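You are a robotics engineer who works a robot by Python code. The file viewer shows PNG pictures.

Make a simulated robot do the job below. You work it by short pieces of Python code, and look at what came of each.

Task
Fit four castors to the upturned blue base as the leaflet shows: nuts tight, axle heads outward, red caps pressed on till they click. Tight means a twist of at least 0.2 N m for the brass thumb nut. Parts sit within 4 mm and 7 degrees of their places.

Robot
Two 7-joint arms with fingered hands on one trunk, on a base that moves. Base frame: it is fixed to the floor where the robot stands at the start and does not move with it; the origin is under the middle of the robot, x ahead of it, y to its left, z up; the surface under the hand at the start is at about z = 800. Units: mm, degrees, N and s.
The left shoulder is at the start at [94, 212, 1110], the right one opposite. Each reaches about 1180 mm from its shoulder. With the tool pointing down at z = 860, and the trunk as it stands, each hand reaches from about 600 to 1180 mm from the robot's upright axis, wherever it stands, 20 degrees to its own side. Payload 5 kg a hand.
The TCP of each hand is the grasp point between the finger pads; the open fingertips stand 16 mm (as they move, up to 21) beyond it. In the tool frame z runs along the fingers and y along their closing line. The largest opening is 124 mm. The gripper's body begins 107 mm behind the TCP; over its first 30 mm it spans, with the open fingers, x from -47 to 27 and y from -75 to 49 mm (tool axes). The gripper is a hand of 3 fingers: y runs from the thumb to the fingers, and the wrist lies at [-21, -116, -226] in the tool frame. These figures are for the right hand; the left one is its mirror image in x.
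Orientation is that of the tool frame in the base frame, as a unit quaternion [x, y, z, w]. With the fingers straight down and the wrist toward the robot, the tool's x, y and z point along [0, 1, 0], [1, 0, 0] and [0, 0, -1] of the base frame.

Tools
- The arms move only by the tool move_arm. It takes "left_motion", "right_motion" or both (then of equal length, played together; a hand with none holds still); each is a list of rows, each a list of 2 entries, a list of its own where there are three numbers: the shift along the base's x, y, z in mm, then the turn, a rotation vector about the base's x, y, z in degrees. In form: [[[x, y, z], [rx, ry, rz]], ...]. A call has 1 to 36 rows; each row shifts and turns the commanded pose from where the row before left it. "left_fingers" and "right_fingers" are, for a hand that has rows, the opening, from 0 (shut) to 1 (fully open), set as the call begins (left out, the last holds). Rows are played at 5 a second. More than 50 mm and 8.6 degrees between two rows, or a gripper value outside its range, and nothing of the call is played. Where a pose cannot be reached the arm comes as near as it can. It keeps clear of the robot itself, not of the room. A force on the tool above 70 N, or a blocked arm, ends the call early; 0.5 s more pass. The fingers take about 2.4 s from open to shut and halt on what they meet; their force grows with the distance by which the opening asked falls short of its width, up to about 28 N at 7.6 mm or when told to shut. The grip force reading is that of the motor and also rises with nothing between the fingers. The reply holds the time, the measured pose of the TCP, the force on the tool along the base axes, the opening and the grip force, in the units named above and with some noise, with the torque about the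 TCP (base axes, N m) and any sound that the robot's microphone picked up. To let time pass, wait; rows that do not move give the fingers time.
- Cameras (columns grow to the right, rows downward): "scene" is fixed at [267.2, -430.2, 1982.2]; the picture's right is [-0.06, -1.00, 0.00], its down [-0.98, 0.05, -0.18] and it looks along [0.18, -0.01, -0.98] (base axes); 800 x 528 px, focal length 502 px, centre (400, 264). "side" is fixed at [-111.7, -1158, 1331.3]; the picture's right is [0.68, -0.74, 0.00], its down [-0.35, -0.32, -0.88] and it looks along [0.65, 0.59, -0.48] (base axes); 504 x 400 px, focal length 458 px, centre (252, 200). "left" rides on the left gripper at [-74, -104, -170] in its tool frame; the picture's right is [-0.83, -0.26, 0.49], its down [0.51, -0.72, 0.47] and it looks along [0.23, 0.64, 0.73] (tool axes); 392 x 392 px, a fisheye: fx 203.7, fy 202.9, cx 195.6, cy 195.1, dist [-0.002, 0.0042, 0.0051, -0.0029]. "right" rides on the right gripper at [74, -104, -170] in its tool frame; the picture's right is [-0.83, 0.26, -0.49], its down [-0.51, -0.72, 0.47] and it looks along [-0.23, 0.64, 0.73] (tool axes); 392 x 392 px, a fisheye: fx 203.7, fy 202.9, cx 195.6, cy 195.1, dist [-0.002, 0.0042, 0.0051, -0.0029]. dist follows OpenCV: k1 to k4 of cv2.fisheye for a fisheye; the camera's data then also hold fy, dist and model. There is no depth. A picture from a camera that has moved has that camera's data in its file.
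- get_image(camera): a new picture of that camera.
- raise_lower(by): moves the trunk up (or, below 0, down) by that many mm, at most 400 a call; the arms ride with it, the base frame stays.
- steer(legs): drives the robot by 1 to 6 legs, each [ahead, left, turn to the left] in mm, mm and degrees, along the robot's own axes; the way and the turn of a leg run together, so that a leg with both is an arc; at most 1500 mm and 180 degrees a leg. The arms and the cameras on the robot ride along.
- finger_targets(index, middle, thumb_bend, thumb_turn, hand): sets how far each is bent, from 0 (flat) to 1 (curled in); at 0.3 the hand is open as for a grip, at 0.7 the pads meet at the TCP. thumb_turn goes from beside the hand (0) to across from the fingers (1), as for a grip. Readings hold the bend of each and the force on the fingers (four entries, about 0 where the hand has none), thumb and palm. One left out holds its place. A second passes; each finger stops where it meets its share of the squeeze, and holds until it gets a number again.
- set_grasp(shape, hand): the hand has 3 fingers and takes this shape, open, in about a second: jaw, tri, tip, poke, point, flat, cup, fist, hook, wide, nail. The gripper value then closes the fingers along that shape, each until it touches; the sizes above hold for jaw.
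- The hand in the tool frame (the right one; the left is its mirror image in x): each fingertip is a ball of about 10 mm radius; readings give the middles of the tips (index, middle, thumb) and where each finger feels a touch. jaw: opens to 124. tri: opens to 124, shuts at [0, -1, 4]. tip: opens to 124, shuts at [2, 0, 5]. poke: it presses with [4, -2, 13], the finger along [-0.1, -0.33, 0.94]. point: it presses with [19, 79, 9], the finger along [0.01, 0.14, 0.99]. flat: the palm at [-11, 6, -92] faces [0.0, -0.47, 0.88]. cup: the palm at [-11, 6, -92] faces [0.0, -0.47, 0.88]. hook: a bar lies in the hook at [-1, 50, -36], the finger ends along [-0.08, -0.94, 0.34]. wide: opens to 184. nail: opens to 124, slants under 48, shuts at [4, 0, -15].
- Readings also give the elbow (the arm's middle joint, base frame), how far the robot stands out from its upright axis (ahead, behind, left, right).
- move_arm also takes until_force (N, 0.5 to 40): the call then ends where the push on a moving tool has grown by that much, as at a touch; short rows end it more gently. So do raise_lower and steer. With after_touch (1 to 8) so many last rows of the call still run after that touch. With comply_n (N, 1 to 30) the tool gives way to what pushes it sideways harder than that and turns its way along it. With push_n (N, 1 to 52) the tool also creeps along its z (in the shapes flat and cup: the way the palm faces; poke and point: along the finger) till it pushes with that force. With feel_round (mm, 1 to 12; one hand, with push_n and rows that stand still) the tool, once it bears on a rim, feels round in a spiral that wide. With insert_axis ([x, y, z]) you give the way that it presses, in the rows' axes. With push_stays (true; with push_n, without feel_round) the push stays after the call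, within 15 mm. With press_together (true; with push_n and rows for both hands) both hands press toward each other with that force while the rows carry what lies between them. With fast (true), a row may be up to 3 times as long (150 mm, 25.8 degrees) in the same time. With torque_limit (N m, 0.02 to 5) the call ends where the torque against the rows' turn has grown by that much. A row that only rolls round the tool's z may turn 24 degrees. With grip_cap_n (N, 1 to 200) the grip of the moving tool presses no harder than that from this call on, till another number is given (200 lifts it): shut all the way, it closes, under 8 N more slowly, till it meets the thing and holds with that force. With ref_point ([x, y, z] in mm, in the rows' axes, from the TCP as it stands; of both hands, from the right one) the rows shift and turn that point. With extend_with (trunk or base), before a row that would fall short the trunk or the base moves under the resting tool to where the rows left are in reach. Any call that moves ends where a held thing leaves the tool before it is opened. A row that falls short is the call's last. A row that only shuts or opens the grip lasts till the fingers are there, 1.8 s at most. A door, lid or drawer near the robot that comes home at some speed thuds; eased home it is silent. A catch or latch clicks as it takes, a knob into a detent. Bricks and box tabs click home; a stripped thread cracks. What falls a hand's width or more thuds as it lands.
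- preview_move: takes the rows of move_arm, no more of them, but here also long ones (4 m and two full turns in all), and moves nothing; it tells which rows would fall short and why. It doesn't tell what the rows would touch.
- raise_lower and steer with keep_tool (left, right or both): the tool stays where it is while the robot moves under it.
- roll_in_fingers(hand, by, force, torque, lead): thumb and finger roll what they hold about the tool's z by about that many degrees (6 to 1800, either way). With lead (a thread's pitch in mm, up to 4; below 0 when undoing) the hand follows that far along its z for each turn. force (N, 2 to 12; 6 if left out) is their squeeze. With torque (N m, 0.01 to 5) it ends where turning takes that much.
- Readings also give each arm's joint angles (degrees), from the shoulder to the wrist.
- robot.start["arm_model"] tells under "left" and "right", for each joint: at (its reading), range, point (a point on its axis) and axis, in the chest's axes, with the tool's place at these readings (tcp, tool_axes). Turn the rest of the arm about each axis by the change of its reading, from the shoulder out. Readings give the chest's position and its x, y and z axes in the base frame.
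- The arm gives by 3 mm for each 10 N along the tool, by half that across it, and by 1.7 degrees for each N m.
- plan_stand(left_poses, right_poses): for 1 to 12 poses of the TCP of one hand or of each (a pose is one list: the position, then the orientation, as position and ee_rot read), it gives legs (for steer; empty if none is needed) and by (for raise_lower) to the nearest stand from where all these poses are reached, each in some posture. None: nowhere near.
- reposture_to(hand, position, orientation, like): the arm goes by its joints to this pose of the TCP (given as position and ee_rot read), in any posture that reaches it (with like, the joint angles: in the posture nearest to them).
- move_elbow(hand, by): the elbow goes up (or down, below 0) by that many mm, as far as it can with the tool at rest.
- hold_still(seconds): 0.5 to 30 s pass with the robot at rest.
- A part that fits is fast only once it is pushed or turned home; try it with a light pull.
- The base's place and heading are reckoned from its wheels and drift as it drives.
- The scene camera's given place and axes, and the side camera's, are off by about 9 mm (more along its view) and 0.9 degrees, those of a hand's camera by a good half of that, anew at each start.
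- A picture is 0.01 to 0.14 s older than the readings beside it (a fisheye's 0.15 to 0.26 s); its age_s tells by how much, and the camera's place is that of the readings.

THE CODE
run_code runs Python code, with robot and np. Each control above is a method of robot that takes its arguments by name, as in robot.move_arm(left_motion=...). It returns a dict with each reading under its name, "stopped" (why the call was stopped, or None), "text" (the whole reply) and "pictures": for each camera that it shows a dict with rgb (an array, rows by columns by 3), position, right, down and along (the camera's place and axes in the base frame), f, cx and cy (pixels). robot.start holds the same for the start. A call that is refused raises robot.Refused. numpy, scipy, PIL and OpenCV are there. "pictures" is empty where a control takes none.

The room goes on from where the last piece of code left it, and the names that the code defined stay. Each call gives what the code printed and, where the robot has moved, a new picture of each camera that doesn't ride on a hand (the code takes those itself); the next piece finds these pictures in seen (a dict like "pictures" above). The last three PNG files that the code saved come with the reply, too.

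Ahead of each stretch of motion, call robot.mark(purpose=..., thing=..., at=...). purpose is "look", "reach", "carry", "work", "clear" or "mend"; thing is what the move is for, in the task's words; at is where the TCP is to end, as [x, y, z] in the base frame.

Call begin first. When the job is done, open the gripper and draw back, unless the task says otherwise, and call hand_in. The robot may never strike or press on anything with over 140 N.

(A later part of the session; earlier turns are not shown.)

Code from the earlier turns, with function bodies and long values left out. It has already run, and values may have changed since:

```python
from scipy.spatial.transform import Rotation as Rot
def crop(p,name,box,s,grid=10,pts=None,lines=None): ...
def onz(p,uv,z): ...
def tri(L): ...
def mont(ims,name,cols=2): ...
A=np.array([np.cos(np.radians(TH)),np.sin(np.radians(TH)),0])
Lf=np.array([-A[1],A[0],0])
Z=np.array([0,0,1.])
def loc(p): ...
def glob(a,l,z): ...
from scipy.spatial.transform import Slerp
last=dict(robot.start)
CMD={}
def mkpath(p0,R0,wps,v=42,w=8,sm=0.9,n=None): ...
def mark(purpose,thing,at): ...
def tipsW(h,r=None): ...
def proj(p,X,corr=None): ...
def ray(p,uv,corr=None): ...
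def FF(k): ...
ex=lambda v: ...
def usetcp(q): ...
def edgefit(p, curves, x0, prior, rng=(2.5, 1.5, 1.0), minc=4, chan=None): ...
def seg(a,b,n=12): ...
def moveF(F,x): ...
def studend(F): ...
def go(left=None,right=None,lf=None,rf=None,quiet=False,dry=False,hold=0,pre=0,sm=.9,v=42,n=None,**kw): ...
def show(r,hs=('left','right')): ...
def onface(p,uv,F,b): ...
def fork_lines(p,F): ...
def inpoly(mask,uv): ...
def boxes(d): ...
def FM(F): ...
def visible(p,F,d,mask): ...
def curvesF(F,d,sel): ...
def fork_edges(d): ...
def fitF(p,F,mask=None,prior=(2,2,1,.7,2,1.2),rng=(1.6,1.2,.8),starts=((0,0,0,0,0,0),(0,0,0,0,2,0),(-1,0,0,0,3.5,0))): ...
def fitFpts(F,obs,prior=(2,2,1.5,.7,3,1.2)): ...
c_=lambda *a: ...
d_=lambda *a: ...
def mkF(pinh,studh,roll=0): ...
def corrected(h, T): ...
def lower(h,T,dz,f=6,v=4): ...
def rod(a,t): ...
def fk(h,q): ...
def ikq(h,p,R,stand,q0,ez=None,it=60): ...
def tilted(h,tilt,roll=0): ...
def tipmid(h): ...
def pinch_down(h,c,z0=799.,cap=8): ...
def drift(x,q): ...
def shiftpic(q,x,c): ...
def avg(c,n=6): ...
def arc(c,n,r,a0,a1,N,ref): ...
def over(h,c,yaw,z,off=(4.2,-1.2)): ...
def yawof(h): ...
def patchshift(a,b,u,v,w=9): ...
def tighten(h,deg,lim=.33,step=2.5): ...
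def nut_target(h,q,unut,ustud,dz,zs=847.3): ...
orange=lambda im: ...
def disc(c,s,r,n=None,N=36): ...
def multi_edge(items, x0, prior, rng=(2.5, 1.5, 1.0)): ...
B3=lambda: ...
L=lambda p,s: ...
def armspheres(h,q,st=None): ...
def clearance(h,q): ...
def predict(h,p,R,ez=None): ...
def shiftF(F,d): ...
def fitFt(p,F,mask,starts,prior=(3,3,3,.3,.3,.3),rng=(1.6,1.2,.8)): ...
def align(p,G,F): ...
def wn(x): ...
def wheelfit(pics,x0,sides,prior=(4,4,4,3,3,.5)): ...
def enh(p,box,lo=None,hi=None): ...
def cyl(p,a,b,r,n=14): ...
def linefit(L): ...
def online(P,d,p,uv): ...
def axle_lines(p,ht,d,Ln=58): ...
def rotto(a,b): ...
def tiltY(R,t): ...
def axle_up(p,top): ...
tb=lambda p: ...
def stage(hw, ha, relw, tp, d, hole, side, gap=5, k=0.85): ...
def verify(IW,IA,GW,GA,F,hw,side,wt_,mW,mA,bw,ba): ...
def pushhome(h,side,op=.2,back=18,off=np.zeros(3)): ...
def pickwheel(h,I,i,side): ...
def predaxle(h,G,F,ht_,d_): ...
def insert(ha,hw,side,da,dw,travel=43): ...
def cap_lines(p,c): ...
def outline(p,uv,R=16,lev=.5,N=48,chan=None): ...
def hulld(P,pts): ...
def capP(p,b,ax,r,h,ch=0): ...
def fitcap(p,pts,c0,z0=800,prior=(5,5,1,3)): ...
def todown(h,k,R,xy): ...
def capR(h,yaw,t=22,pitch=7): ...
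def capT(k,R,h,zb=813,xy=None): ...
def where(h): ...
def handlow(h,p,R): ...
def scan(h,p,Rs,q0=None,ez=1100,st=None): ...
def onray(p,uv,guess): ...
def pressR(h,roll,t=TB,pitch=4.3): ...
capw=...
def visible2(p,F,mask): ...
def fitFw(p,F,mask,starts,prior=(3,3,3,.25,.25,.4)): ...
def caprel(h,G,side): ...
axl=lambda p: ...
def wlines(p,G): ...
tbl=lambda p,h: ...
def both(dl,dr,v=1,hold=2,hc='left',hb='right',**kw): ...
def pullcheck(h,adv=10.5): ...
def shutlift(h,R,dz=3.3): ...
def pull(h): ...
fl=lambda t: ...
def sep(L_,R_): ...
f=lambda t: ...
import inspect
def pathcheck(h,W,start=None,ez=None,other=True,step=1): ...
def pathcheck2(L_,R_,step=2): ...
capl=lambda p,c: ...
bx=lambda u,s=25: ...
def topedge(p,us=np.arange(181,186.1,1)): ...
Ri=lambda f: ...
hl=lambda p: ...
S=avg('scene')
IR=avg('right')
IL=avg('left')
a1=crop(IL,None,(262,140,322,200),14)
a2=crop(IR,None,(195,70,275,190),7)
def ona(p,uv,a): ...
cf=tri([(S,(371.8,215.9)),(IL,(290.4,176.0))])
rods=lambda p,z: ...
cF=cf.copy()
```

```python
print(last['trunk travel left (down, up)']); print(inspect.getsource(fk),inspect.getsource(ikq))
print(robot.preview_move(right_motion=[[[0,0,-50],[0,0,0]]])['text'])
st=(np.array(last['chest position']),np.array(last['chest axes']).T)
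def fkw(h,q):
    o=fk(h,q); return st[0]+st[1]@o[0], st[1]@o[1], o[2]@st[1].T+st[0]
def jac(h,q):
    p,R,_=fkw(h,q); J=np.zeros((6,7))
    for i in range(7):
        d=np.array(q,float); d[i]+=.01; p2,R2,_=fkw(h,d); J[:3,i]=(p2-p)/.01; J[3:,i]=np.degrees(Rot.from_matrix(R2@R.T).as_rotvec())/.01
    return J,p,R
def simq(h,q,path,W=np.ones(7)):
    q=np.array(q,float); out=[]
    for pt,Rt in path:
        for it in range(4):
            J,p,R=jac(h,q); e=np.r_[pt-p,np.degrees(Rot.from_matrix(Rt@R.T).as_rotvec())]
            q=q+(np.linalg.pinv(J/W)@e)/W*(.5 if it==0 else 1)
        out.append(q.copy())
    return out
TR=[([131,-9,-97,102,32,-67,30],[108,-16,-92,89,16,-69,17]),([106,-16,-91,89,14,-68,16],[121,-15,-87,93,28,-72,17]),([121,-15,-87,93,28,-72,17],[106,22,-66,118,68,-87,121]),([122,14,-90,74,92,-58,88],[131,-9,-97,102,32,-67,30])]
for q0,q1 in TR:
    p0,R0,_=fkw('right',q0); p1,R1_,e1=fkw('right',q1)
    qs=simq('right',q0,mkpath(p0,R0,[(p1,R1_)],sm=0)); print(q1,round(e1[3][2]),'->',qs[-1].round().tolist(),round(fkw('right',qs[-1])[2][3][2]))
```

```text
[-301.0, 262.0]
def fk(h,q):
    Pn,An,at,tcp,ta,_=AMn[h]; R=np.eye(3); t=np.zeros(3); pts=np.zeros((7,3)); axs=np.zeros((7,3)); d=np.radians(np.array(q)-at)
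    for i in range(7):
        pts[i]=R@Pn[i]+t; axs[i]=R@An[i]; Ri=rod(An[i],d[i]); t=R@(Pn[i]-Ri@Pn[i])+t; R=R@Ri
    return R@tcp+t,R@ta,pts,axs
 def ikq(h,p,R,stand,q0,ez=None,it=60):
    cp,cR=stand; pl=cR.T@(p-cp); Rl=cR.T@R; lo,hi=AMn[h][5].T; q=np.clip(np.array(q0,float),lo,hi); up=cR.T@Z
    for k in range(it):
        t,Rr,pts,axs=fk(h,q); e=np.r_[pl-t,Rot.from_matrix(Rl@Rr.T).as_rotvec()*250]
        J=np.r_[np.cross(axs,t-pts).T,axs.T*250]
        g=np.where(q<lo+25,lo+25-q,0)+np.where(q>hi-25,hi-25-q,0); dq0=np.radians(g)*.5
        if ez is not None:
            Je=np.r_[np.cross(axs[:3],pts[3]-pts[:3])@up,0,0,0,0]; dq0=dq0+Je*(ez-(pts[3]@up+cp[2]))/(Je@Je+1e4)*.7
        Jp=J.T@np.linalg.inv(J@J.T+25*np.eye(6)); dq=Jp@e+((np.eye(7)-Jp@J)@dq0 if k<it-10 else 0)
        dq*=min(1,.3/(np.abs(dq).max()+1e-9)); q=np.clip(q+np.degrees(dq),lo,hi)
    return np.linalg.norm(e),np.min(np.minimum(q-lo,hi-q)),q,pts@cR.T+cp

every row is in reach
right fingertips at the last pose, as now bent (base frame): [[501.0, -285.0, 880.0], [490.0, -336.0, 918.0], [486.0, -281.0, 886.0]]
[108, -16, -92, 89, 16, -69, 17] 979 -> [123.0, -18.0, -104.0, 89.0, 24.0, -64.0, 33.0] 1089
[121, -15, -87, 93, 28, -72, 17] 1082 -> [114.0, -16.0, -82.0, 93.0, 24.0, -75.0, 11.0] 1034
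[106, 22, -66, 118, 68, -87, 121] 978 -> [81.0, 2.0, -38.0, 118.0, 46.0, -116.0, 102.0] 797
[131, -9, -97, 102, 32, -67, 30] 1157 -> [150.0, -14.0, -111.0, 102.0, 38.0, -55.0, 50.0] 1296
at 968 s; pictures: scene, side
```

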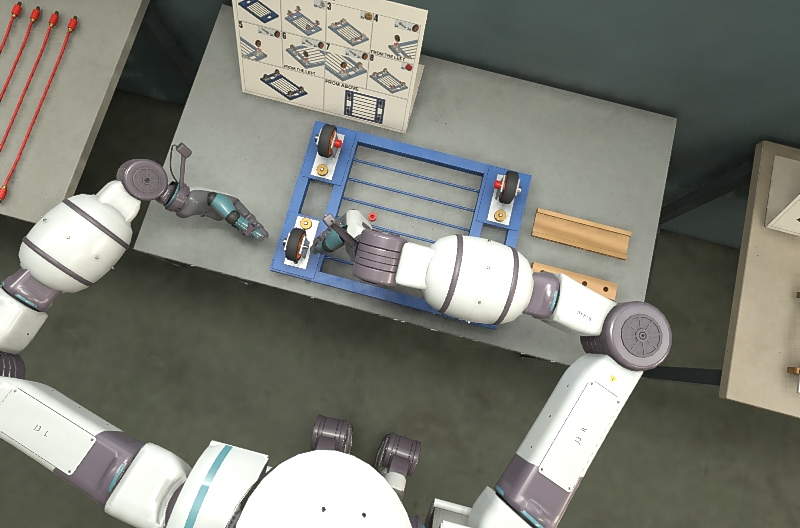

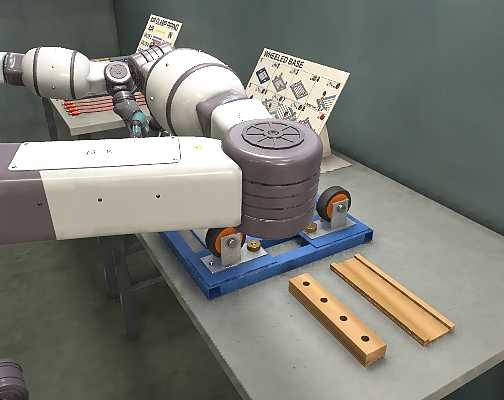

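```python
print('L1')
for yaw in (-65,-72,-80):
  for t in (45,):
    R_=capR('left',yaw,t,5); p_=cF-R_@np.array([-1.0,-1,3.8])-1.5*Z
    print(yaw,t,'wrist',loc(p_+R_@np.array([21,-116,-226])).round(),'cam',loc(p_+R_@np.array([-74,-104,-170])).round(),'body',loc(p_+R_@np.array([0,-75,-120])).round())
    for ez in (950,1080): print('     ',predict('left',p_,R_,ez=ez))
print('L2 / R1')
for (a_,l_) in ((-80,420),(-80,460),(-110,440)):
  for yaw in (-30,-45):
    R_=capR('left',yaw,-45,5); p_=glob(a_,l_,815)
    print((a_,l_),yaw,'L',predict('left',p_,R_,ez=1000))
    for t in (48,55):
        R_=capR('right',yaw,-t,5); print('       R',t,predict('right',p_,R_,ez=960),handlow('right',p_,R_),loc(p_+R_@np.array([-21,-116,-226])).round())
```

```text
L1
-65 45 wrist [-193.  129.  979.] cam [-209.   98.  874.] body [-118.  111.  894.]
      (0, [90.0, 55.0, -70.0, 131.0, 21.0, -58.0, 5.0], [-362.0, 537.0, 950.0], [(28, 'NL', 7), (33, 'NL', 8), (38, 'NL', 9)])
      (0, [121.0, 56.0, -105.0, 131.0, 15.0, -52.0, 26.0], [-322.0, 541.0, 1080.0], [(38, 'NL', 9), (44, 'NL', 8), (46, 'NL', 7)])
-72 45 wrist [-185.  152.  979.] cam [-205.  123.  874.] body [-113.  124.  894.]
      (0, [88.0, 57.0, -67.0, 130.0, 27.0, -51.0, -4.0], [-379.0, 548.0, 950.0], [(23, 'NL', 9), (30, 'NL', 8), (31, 'NL', 7)])
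      (0, [120.0, 58.0, -104.0, 130.0, 18.0, -43.0, 19.0], [-340.0, 554.0, 1080.0], [(23, 'NL', 9), (42, 'NL', 8), (49, 'NL', 7)])
-80 45 wrist [-173.  176.  979.] cam [-196.  150.  874.] body [-105.  139.  894.]
      (0, [86.0, 59.0, -64.0, 129.0, 38.0, -43.0, -17.0], [-395.0, 558.0, 950.0], [(12, 'NL', 9), (24, 'NL', 8), (35, 'NL', 7)])
      (0, [120.0, 61.0, -103.0, 129.0, 25.0, -34.0, 8.0], [-357.0, 566.0, 1080.0], [(12, 'NL', 9), (38, 'NL', 8), (54, 'NL', 7)])
L2 / R1
(-80, 420) -30 L (0, [61.0, 78.0, -34.0, 87.0, 140.0, -66.0, -31.0], [-541.0, 629.0, 1019.0], [(87, 'table', 9), (89, 'table', 7), (97, 'table', 6)])
       R 48 (0, [104.0, -14.0, -95.0, 91.0, 8.0, -93.0, 149.0], [-192.0, -108.0, 946.0], [(16, 'NL', 6), (17, 'NR', 2), (25, 'NL', 7)]) (19, 'mid') [-281.  326.  940.]
       R 55 (0, [101.0, -12.0, -95.0, 93.0, 0.0, -91.0, 152.0], [-198.0, -122.0, 921.0], [(2, 'NR', 2), (17, 'base', 2), (24, 'NL', 6)]) (14, 'mid') [-287.  312.  917.]
(-80, 420) -45 L (0, [78.0, 73.0, -49.0, 79.0, 138.0, -82.0, -38.0], [-486.0, 613.0, 1005.0], [(81, 'table', 6), (83, 'table', 7), (86, 'table', 9)])
       R 48 (0, [100.0, -21.0, -93.0, 83.0, 5.0, -106.0, 153.0], [-222.0, -55.0, 928.0], [(29, 'base', 2), (30, 'NL', 6), (31, 'NL', 5)]) (19, 'mid') [-299.  381.  940.]
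       R 55 (0, [97.0, -19.0, -93.0, 85.0, -4.0, -104.0, 155.0], [-230.0, -67.0, 901.0], [(8, 'base', 2), (15, 'table', 2), (32, 'table', 6)]) (14, 'mid') [-308.  369.  917.]
(-80, 460) -30 L (0, [61.0, 78.0, -33.0, 82.0, 140.0, -71.0, -33.0], [-539.0, 628.0, 1015.0], [(96, 'table', 7), (101, 'table', 6), (102, 'table', 9)])
       R 48 (0, [104.0, -19.0, -95.0, 84.0, 8.0, -92.0, 148.0], [-206.0, -71.0, 948.0], [(15, 'NL', 6), (22, 'NL', 5), (30, 'NL', 7)]) (19, 'mid') [-281.  366.  940.]
       R 55 (0, [100.0, -17.0, -95.0, 86.0, 0.0, -89.0, 152.0], [-211.0, -84.0, 923.0], [(17, 'NL', 6), (21, 'base', 2), (30, 'NL', 5)]) (14, 'mid') [-287.  352.  917.]
(-80, 460) -45 L (0, [79.0, 72.0, -48.0, 73.0, 138.0, -86.0, -40.0], [-482.0, 612.0, 1005.0], [(86, 'table', 6), (91, 'table', 7), (101, 'table', 5)])
       R 48 (45, [100.0, -23.0, -92.0, 76.0, 5.0, -104.0, 152.0], [-232.0, -38.0, 928.0], [(16, 'NL', 6), (18, 'NL', 5), (32, 'NL', 7)]) (19, 'mid') [-299.  421.  940.]
       R 55 (19, [96.0, -23.0, -93.0, 78.0, -4.0, -102.0, 154.0], [-244.0, -38.0, 904.0], [(18, 'base', 2), (20, 'table', 2), (29, 'table', 6)]) (14, 'mid') [-308.  409.  917.]
(-110, 440) -30 L (0, [59.0, 84.0, -37.0, 89.0, 147.0, -65.0, -36.0], [-563.0, 638.0, 1056.0], [(93, 'table', 9), (108, 'table', 7), (111, 'table', 8)])
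       R 48 (0, [103.0, -17.0, -95.0, 91.0, 8.0, -96.0, 149.0], [-203.0, -84.0, 942.0], [(31, 'NL', 6), (38, 'base', 2), (41, 'NL', 5)]) (19, 'mid') [-311.  346.  940.]
       R 55 (0, [100.0, -15.0, -96.0, 92.0, -0.0, -93.0, 153.0], [-209.0, -98.0, 916.0], [(14, 'base', 2), (29, 'NR', 2), (29, 'table', 2)]) (14, 'mid') [-317.  332.  917.]
(-110, 440) -45 L (0, [70.0, 76.0, -41.0, 81.0, 139.0, -83.0, -39.0], [-515.0, 622.0, 1010.0], [(89, 'table', 6), (89, 'table', 7), (93, 'table', 9)])
       R 48 (13, [99.0, -23.0, -93.0, 82.0, 4.0, -108.0, 153.0], [-235.0, -38.0, 922.0], [(29, 'base', 2), (36, 'table', 2), (44, 'NL', 5)]) (19, 'mid') [-329.  401.  940.]
       R 55 (0, [95.0, -22.0, -94.0, 84.0, -5.0, -106.0, 155.0], [-245.0, -44.0, 897.0], [(13, 'base', 2), (13, 'table', 2), (43, 'table', 3)]) (14, 'mid') [-338.  389.  917.]
at 968 s; pictures: none, as the robot has not moved
```

```python
ln=lambda p,a,z:proj(p,np.array([glob(a,l,z) for l in np.linspace(-150,150,30)]))
print([ona(IR,uv,a) for uv,a in (((260,74.3),165),((260,80.7),165),((260,65.5),190))])
crop(IR,None,(235,55,315,105),14,lines=[ln(IR,190,825),ln(IR,165,825),ln(IR,165,800)]).save('a.png')
for l_ in (-20,0,30):
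    p_=glob(177,l_,836)
    R_=capR('left',0,-45,0); print(l_,'L',[predict('left',p_,R_,ez=ez) for ez in (960,1080)],handlow('left',p_,R_),loc(p_+R_@np.array([0,-75,-120])).round(),loc(p_+R_@np.array([0,49,-107])).round())
    R_=capR('right',0,-42,3); print('   R',[predict('right',p_,R_,ez=ez) for ez in (960,1080)])
```

```text
[array([165. ,  42.6, 821.5]), array([165. ,  41.7, 801.2]), array([190. ,  38.1, 821.7])]
-20 L [(0, [100.0, 41.0, -69.0, 92.0, 67.0, -39.0, 65.0], [-265.0, 453.0, 960.0], [(-12, 'NL', 6), (7, 'NL', 7), (9, 'NL', 5)]), (0, [121.0, 42.0, -100.0, 92.0, 72.0, -23.0, 77.0], [-242.0, 462.0, 1080.0], [(24, 'FL', 9), (34, 'NL', 6), (40, 'NL', 7)])] (41, 'mid') [102.  65. 921.] [226.  56. 912.]
   R [(0, [101.0, 37.0, -72.0, 93.0, 55.0, -40.0, 73.0], [-241.0, -517.0, 960.0], [(20, 'NR', 6), (20, 'NR', 7), (23, 'FR', 9)]), (0, [121.0, 38.0, -100.0, 93.0, 56.0, -26.0, 91.0], [-217.0, -524.0, 1080.0], [(23, 'FR', 9), (51, 'NR', 7), (57, 'NR', 6)])]
0 L [(0, [99.0, 42.0, -68.0, 92.0, 69.0, -39.0, 62.0], [-274.0, 463.0, 960.0], [(-4, 'NL', 6), (7, 'NL', 7), (18, 'FL', 9)]), (0, [121.0, 44.0, -100.0, 92.0, 75.0, -22.0, 73.0], [-251.0, 473.0, 1080.0], [(18, 'FL', 9), (40, 'NL', 6), (41, 'NL', 7)])] (41, 'mid') [102.  85. 921.] [226.  76. 912.]
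   R [(0, [102.0, 35.0, -72.0, 93.0, 54.0, -41.0, 75.0], [-233.0, -504.0, 960.0], [(8, 'NR', 6), (15, 'NR', 7), (25, 'FR', 9)]), (0, [121.0, 36.0, -100.0, 93.0, 54.0, -27.0, 94.0], [-209.0, -510.0, 1080.0], [(25, 'FR', 9), (47, 'NR', 7), (49, 'NR', 6)])]
30 L [(0, [98.0, 45.0, -67.0, 92.0, 72.0, -39.0, 58.0], [-287.0, 478.0, 960.0], [(12, 'NL', 6), (15, 'NL', 7), (17, 'FL', 9)]), (0, [121.0, 46.0, -100.0, 92.0, 81.0, -22.0, 66.0], [-264.0, 488.0, 1080.0], [(17, 'FL', 9), (46, 'NL', 7), (51, 'NL', 6)])] (41, 'mid') [102. 115. 921.] [226. 106. 912.]
   R [(0, [103.0, 32.0, -74.0, 92.0, 51.0, -41.0, 78.0], [-220.0, -484.0, 960.0], [(-5, 'NR', 6), (14, 'NR', 7), (15, 'NR', 5)]), (0, [121.0, 33.0, -101.0, 92.0, 51.0, -28.0, 97.0], [-197.0, -490.0, 1080.0], [(38, 'FR', 9), (40, 'NR', 6), (46, 'NR', 7)])]
at 968 s; pictures: a.png
```

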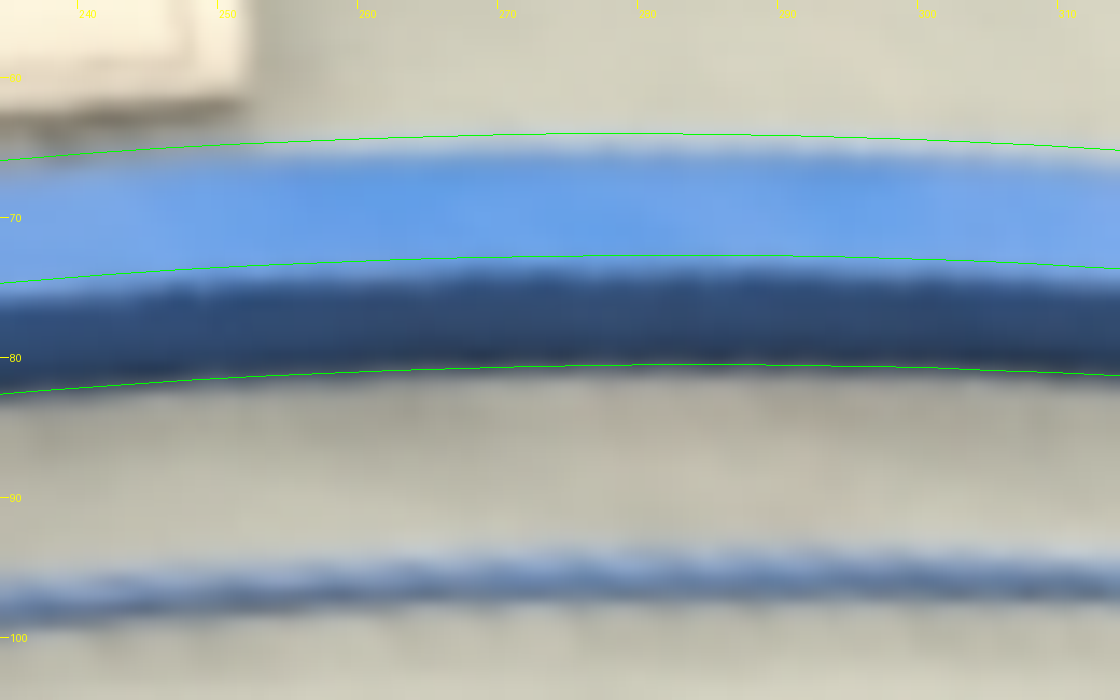

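```python
RL1=capR('left',-73,45,5); TL=np.array([-1.0,-1,3.8]); pL1=cF-RL1@TL-1.8*Z; print(loc(pL1))
RR1=capR('right',0,-32,3)
pl,Rl=CMD['left']; pr,Rr=CMD['right']
SLl=Slerp([0,1],Rot.from_matrix([Rl,RL1])); Li=lambda f:SLl(f).as_matrix()
print(np.degrees(Rot.from_matrix(RL1@Rl.T).magnitude()))
L1=[(pl+70*Z+10*Lf,Li(.1)),(glob(-70,220,985),Li(.55)),(glob(-10,90,930),RL1,35)]
R1=[(glob(-90,80,990),Slerp([0,1],Rot.from_matrix([Rr,RR1]))(.3).as_matrix()),(glob(90,-140,1000),RR1),(glob(91,-140,1000),RR1,.12)]
pathcheck2(L1,R1)
print(go(left=L1,right=R1,dry=True))
```

```text
[ -6.94  72.18 815.26]
171.6561844164072
l [-125, 296, 889] e0 [103, 82, -77, 103, 133, -75, 69] (155, 'table', 7) | r [-122, 146, 938] e0 [123, 27, -84, 119, 76, -71, 126] (132, 'NR', 6) |  arm-arm 127
l [-124, 302, 942] e0 [102, 81, -66, 104, 127, -82, 65] (201, 'table', 6) | r [-102, 105, 970] e0 [122, 31, -79, 121, 74, -74, 119] (149, 'NR', 5) |  arm-arm 170
l [-115, 289, 957] e0 [105, 78, -63, 105, 120, -84, 59] (223, 'table', 6) | r [-69, 54, 991] e0 [122, 36, -76, 121, 73, -74, 110] (161, 'NR', 6) |  arm-arm 211
l [-104, 272, 964] e0 [107, 75, -62, 108, 113, -84, 52] (239, 'table', 6) | r [-26, 2, 994] e0 [122, 42, -76, 120, 71, -70, 100] (166, 'NR', 6) |  arm-arm 252
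l [-93, 255, 971] e0 [109, 72, -61, 111, 105, -84, 45] (250, 'NL', 7) | r [16, -50, 996] e0 [122, 47, -76, 117, 69, -65, 90] (178, 'NR', 6) |  arm-arm 292
l [-82, 238, 978] e0 [110, 70, -60, 114, 98, -83, 38] (242, 'NL', 7) | r [59, -102, 998] e0 [121, 51, -77, 114, 69, -59, 80] (191, 'NR', 7) |  arm-arm 315
l [-70, 220, 983] e0 [111, 68, -60, 118, 91, -81, 30] (234, 'NL', 7) | r [88, -138, 1000] e0 [121, 53, -78, 111, 69, -54, 73] (201, 'NR', 7) |  arm-arm 331
l [-59, 195, 975] e0 [112, 67, -62, 122, 83, -76, 24] (215, 'NL', 7) | r [90, -140, 1000] e0 [121, 54, -78, 110, 69, -54, 72] (202, 'NR', 7) |  arm-arm 298
l [-47, 169, 964] e0 [113, 66, -66, 126, 74, -70, 17] (195, 'NL', 7) | r [90, -140, 1000] e0 [121, 54, -78, 110, 69, -54, 72] (202, 'NR', 7) |  arm-arm 265
l [-35, 143, 952] e0 [114, 65, -71, 130, 65, -64, 11] (173, 'NL', 7) | r [91, -140, 1000] e0 [121, 54, -78, 110, 69, -54, 72] (202, 'NR', 7) |  arm-arm 236
l [-22, 117, 941] e0 [116, 64, -77, 132, 54, -57, 5] (151, 'NL', 7) | r [91, -140, 1000] e0 [121, 54, -78, 110, 69, -54, 72] (202, 'NR', 7) |  arm-arm 213
l [-12, 93, 931] e0 [117, 63, -83, 133, 44, -50, 1] (130, 'NL', 7) | r [91, -140, 1000] e0 [121, 54, -78, 110, 70, -54, 72] (202, 'NR', 7) |  arm-arm 198
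l [-10, 90, 930] e0 [117, 63, -83, 133, 42, -49, 0] (127, 'NL', 7) | r [91, -140, 1000] e0 [121, 54, -78, 110, 70, -54, 72] (202, 'NR', 7) |  arm-arm 196
24 rows; ['every row is in reach']
True
at 970 s; pictures: scene, side
```

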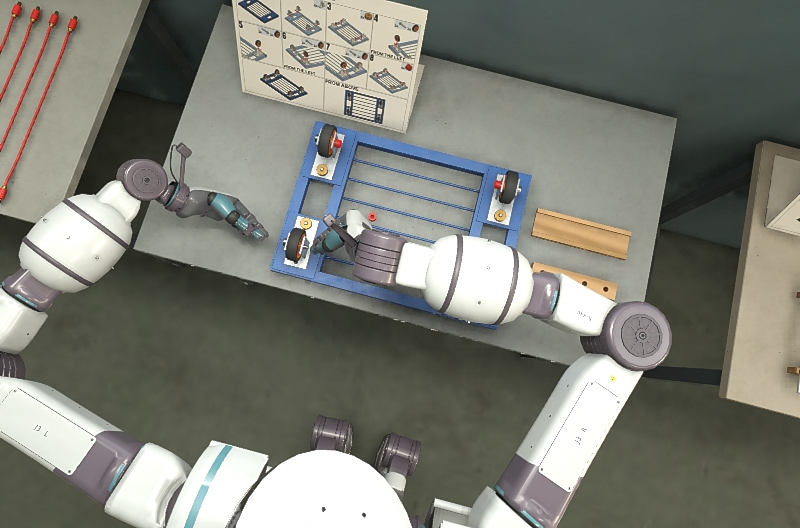

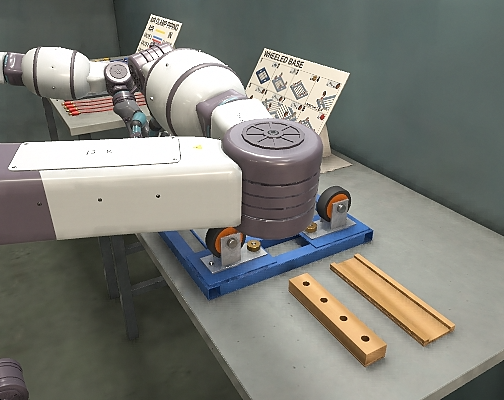

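```python
R1=[R1[0],(glob(90,-100,990),RR1),(glob(91,-100,990),RR1,.11)]
mark('mend','fallen red cap',pL1)
r=go(left=L1,right=R1,lf=.24,rf=.24)
cl=clearance('left',last['left_joint angles']); print(cl)
IL0=avg('left'); IR0=avg('right'); S=avg('scene')
cb=cF-11.8*Z
uL=proj(IL0,np.array([cF]))[0]; uR=proj(IR0,np.array([cF]))[0]; print(uL,uR)
mont([crop(IL0,None,bx(uL),16,lines=capl(IL0,cb)),crop(IR0,None,bx(uR),16,lines=capl(IR0,cb))],'a.png')
```

```text
t 975.6  {}
left loc [-10.7  89.3 931.7] err [-0.7 -0.7  1.7] [-0.2 -0.1 -0.1] F [-0.2  0.3  0.4] M [ 0.02 -0.02 -0.02] w 29.0 gf 0.0
   q [110, 62, -75, 133, 44, -51, -4] elb [-375.  573. 1053.] tips [[-1.3, 25.0, 4.7], [13.4, -3.5, -57.1], [-0.1, -25.7, 2.0]]
right loc [ 91.3 -98.9 990.3] err [0.3 1.1 0.3] [-0.  -0.1 -0. ] F [1.2 0.2 0.7] M [ 0.02  0.05 -0.02] w 28.3 gf 0.1
   q [125, 50, -83, 110, 66, -53, 79] elb [-280. -602. 1112.] tips [[1.2, 24.8, 4.7], [-12.7, -4.4, -57.2], [0.2, -25.5, 2.3]]
[(120, 'NL', 7), (127, 'NL', 9), (131, 'NL', 8)]
[268.24 220.65] [ 90.12 304.58]
at 976 s; pictures: scene, side, a.png
```

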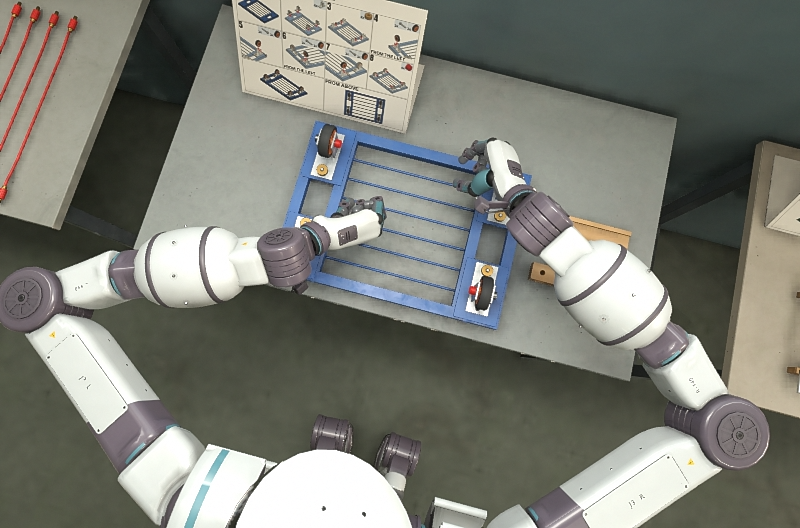

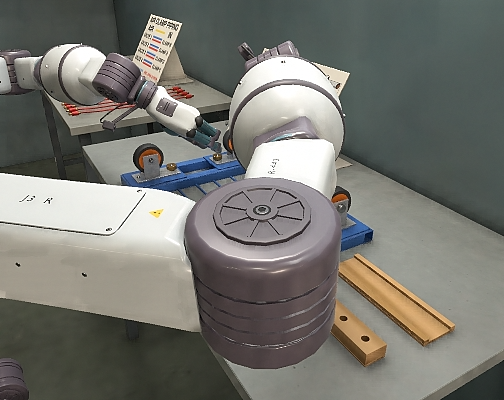

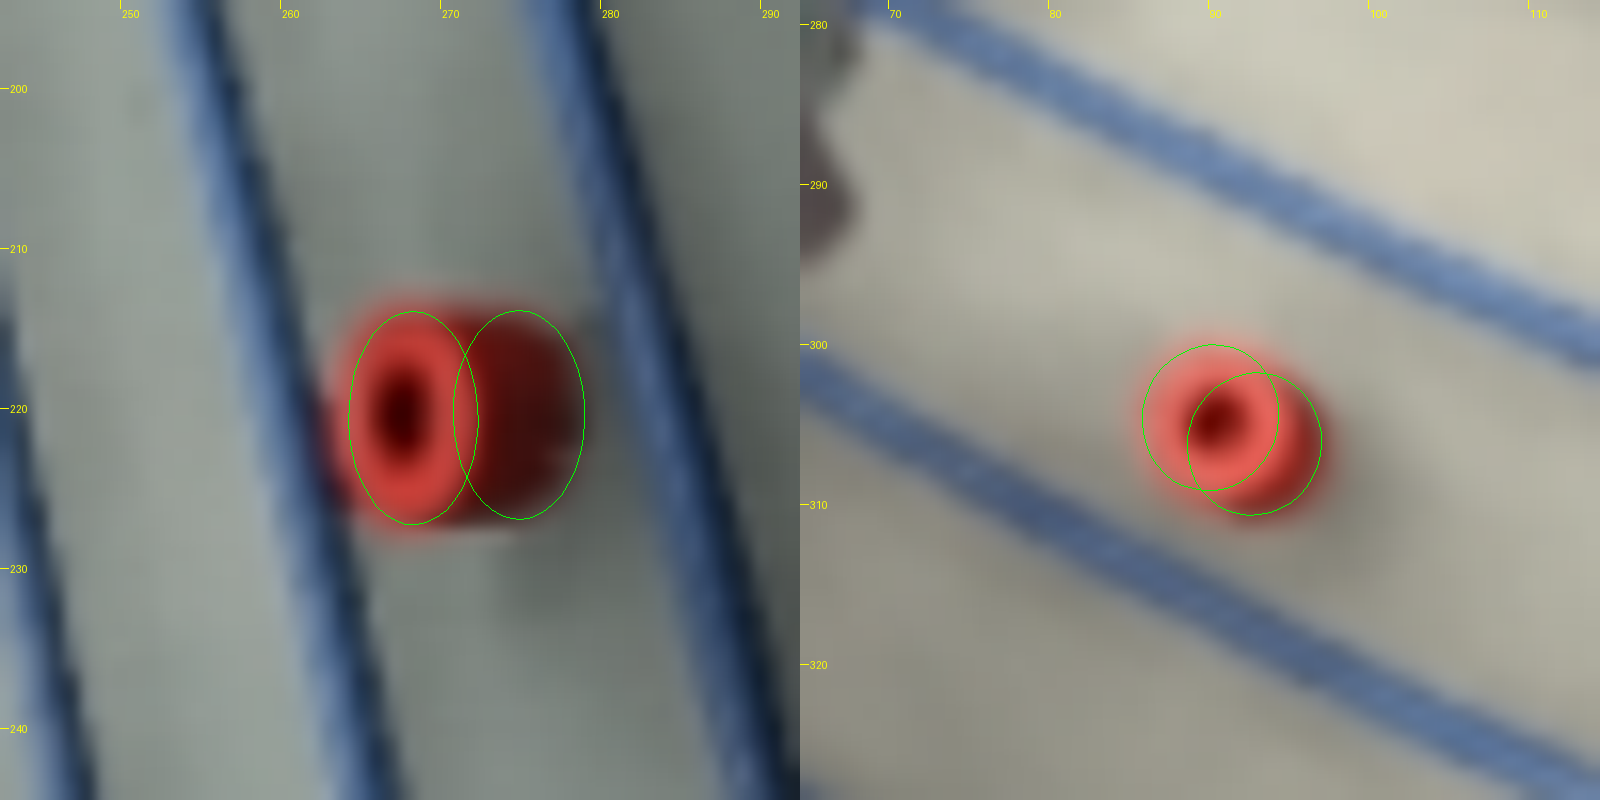

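```python
cF=tri([(S,(371.8,215.9)),(IL0,(267.5,220.4)),(IR0,(90.2,304.6))]); print(loc(cF))
pL1=cF-RL1@TL-2.2*Z; print(loc(pL1))
r=go(left=[(pL1+50*Z,RL1,30),(pL1+18*Z,RL1,16)],until_force=6) if False else go(left=[(pL1+50*Z,RL1,30),(pL1+18*Z,RL1,16)])
print(clearance('left',last['left_joint angles'])); where('left')
IL=avg('left'); IR=avg('right'); cb=cF-11.8*Z
uL=proj(IL,np.array([cF]))[0]; uR=proj(IR,np.array([cF]))[0]; print(uL,uR)
tp=lambda p,h:proj(p,np.array(tipsW(h)[::2]))
mont([crop(IL,None,bx(uL,32),13,lines=capl(IL,cb),pts=tp(IL,'left')),crop(IR,None,bx(uR,32),13,lines=capl(IR,cb),pts=tp(IR,'left'))],'a.png')
```

```text
[ -5.12  73.02 814.52]
[ -6.81  71.78 815.79]
t 977.3  {}
left loc [ -6.3  71.2 835.1] err [ 0.6 -0.6  1.3] [-0.1  0.2 -0.1] F [-0.5  0.2 -0.3] M [ 0.01  0.   -0.02] w 29.0 gf 0.1
   q [100, 59, -79, 131, 28, -48, 2] elb [-368.  558. 1009.] tips [[-1.3, 25.0, 4.7], [13.4, -3.5, -57.1], [-0.1, -25.7, 2.0]]
[(39, 'NL', 9), (47, 'NL', 7), (48, 'NL', 8)]
touch [] tips [array([  3.4,  47.7, 833. ]), array([-12.4,  96. , 831.4])]
[202.5  235.38] [ 90.02 304.5 ]
at 977 s; pictures: scene, side, a.png
```

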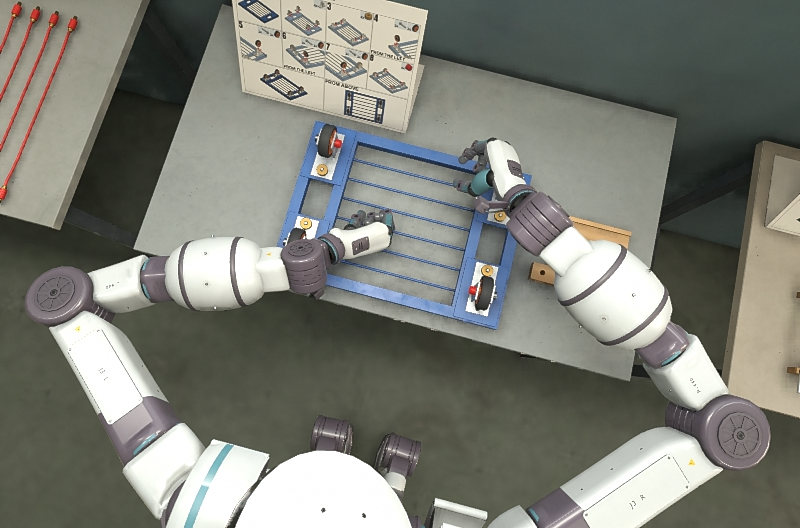

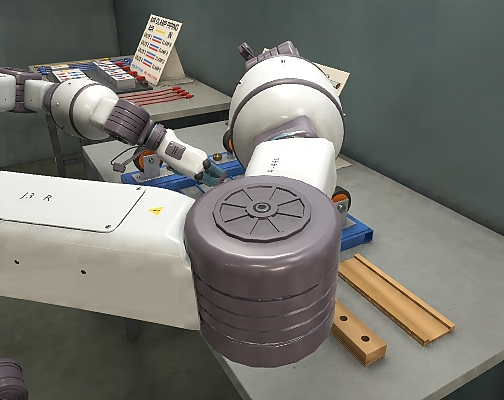

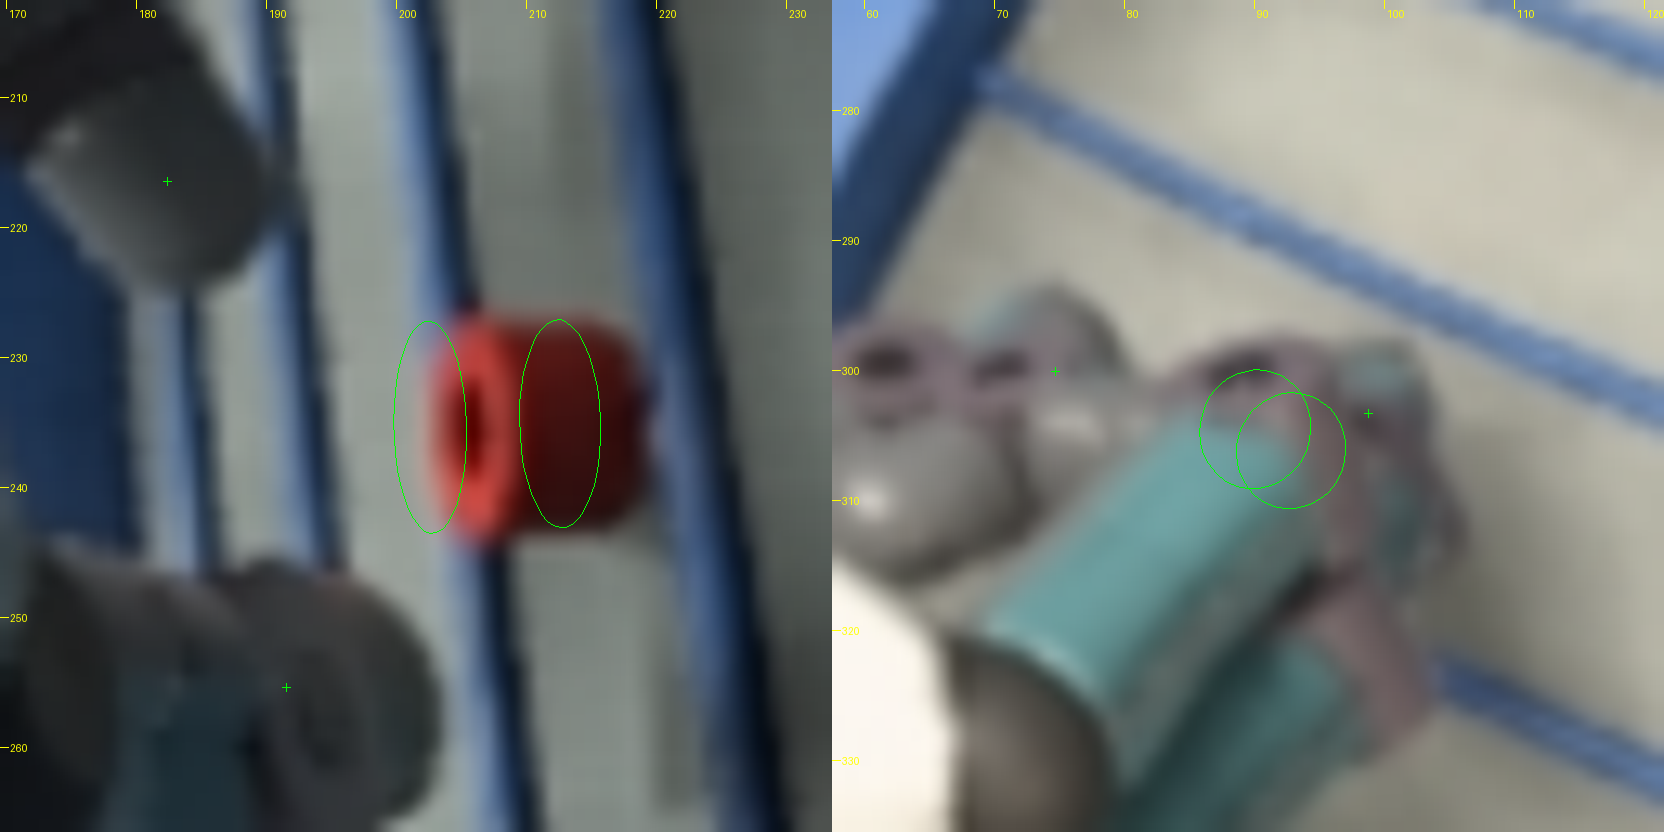

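```python
IL=avg('left'); print(loc(np.array(IL['position'])),IL.get('age_s'))
crop(IL,None,(165,195,245,275),12,lines=capl(IL,cb)+[proj(IL,np.array([glob(a,l,803) for l in np.linspace(0,150,30)])) for a in(-25,25,75,125)],pts=tp(IL,'left')).save('a.png')
```

```text
[-202.9   126.07  894.36] 0.235
at 977 s; pictures: a.png
```

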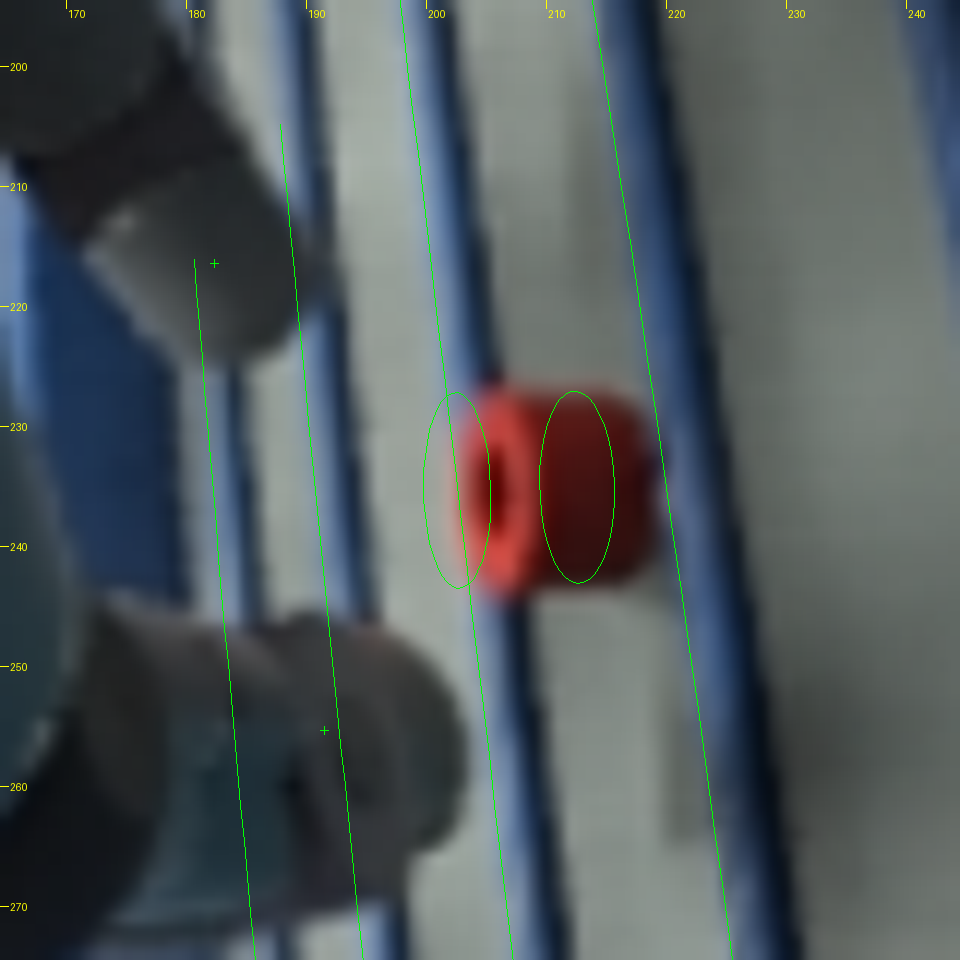

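```python
pc,Rc=CMD['left']
r=go(left=[(pL1+3*Z,RL1,5),(pL1-5*Z,RL1,2.5)],sm=0,until_force=2.5); where('left'); print(clearance('left',last['left_joint angles']))
IL=avg('left'); IR=avg('right')
mont([crop(IL,None,(165,200,225,270),12,lines=capl(IL,cb),pts=tp(IL,'left')),crop(IR,None,bx(uR,30),14,lines=capl(IR,cb),pts=tp(IR,'left'))],'a.png')
```

```text
t 979.2 STOP stopped in row 7 (left hand): the force on the tool changed by as much as was asked; the commanded pose now lies on the row's line, as far along as th {}
left loc [ -8.1  71.2 816.9] err [0. 0. 0.] [0. 0. 0.] F [-0.3 -0.5  0.9] M [0.05 0.01 0.02] w 27.2 gf 0.1
   q [98, 59, -79, 130, 26, -47, 2] elb [-369.  555.  997.] tips [[-1.3, 25.0, 4.7], [13.4, -3.5, -57.1], [0.7, -25.1, 4.4]] ff [0.1, 0.0, 0.0, 0.1, 1.8, 0.0] touch [None, None, [-4.2, -30.3, 16.0]]
touch [array([ -8.6, 101.3, 800.1])] tips [array([  1.5,  47.7, 814.8]), array([-11.9,  96. , 812.1])]
[(24, 'NL', 9), (35, 'NL', 8), (38, 'NL', 7)]
at 979 s; pictures: scene, side, a.png
```

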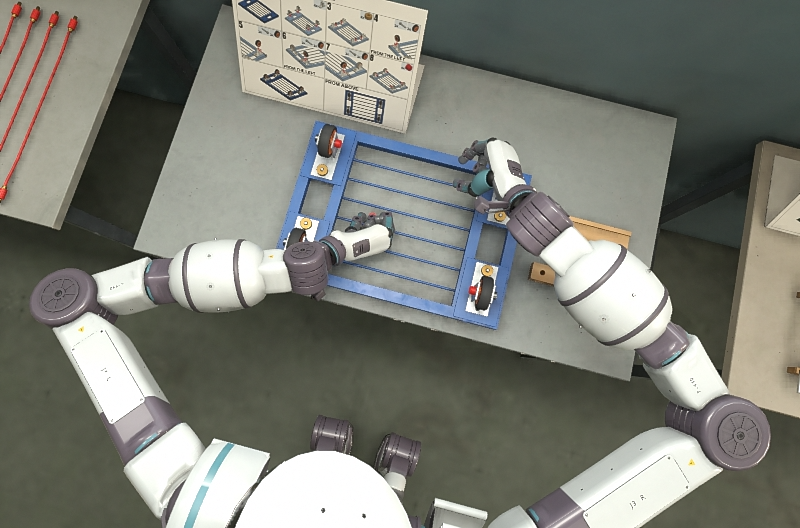

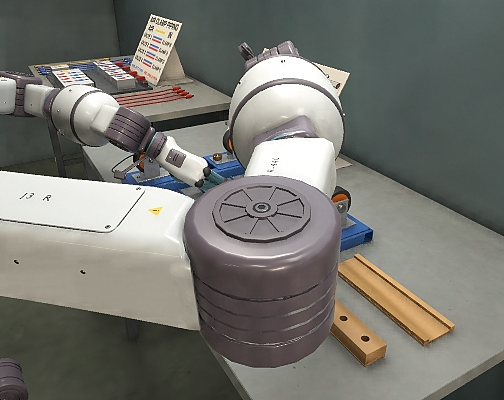

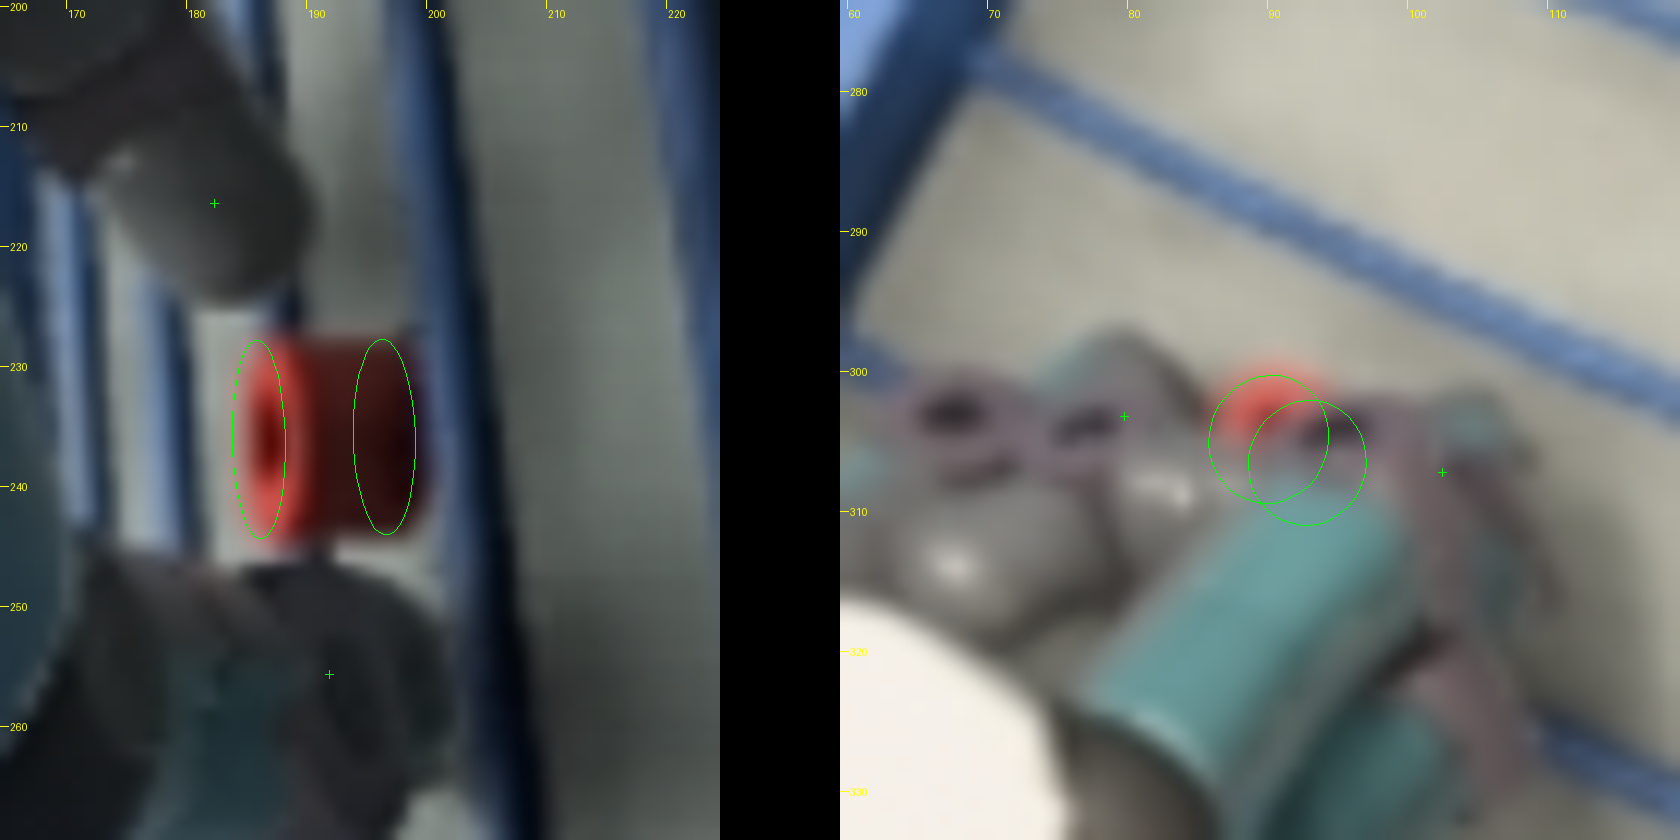

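```python
pc,Rc=CMD['left']; CMD['left']=(pc,RL1)
mark('mend','fallen red cap',pc-3.5*Z)
r=go(left=[(pc-3.6*Z-.4*A,RL1,2)],lf=0,hold=4,sm=0,grip_cap_n=12); where('left')
I1=avg('left'); pc,Rc=CMD['left']
r=go(left=[(pc+13*Z,Rc,4)],hold=1,sm=0,grip_cap_n=3.5); where('left')
I=avg('left'); bL=(170,210,215,260)
dCl=RL1.T@(-Z); rimL=TL.copy()
mont([crop(I1,None,bL,16,pts=tp(I1,'left')),crop(I,None,bL,16,lines=capw('left',I,dCl,rimL))],'a.png')
```

```text
t 980.8  {}
left loc [ -8.   71.9 814.9] err [0.6 0.7 1.6] [-0.3 -0.1 -0. ] F [-0.1  0.7  4. ] M [-0.04 -0.02  0.03] w 10.9 gf 12.6
   q [98, 59, -79, 130, 25, -46, 2] elb [-368.  556.  992.] tips [[-1.8, 16.3, 5.0], [13.1, -5.3, -66.5], [1.5, -15.7, 2.8]] ff [14.1, 0.1, 0.0, 0.0, 12.6, 0.0] touch [[-1.7, 10.0, 7.3], None, [1.2, -8.9, 5.1]]
touch [array([ -1.1,  63. , 809.5]), array([ -6.2,  81.4, 811.3])] tips [array([ -0.9,  56.6, 811.6]), array([ -9.6,  87.7, 812.5])]
t 981.9  {}
left loc [ -7.7  72.  827.2] err [0.9 0.8 0.9] [-0.2  0.1 -0.1] F [ 0.2 -0.2  0.8] M [-0.01 -0.01 -0.02] w 11.1 gf 3.1
   q [99, 59, -78, 130, 27, -47, 2] elb [-368.  561. 1000.] tips [[-2.4, 17.1, 5.6], [12.1, -4.8, -65.0], [0.5, -16.1, 4.1]] ff [3.7, 0.0, 0.1, 0.0, 3.7, 0.1] touch [[-2.0, 8.3, 5.7], None, [1.2, -8.3, 4.6]]
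touch [array([ -2.6,  64.4, 822.5]), array([ -6.1,  80.9, 824. ])] tips [array([ -0.4,  55.9, 823.1]), array([ -9.2,  88.1, 823.2])]
at 982 s; pictures: scene, side, a.png
```

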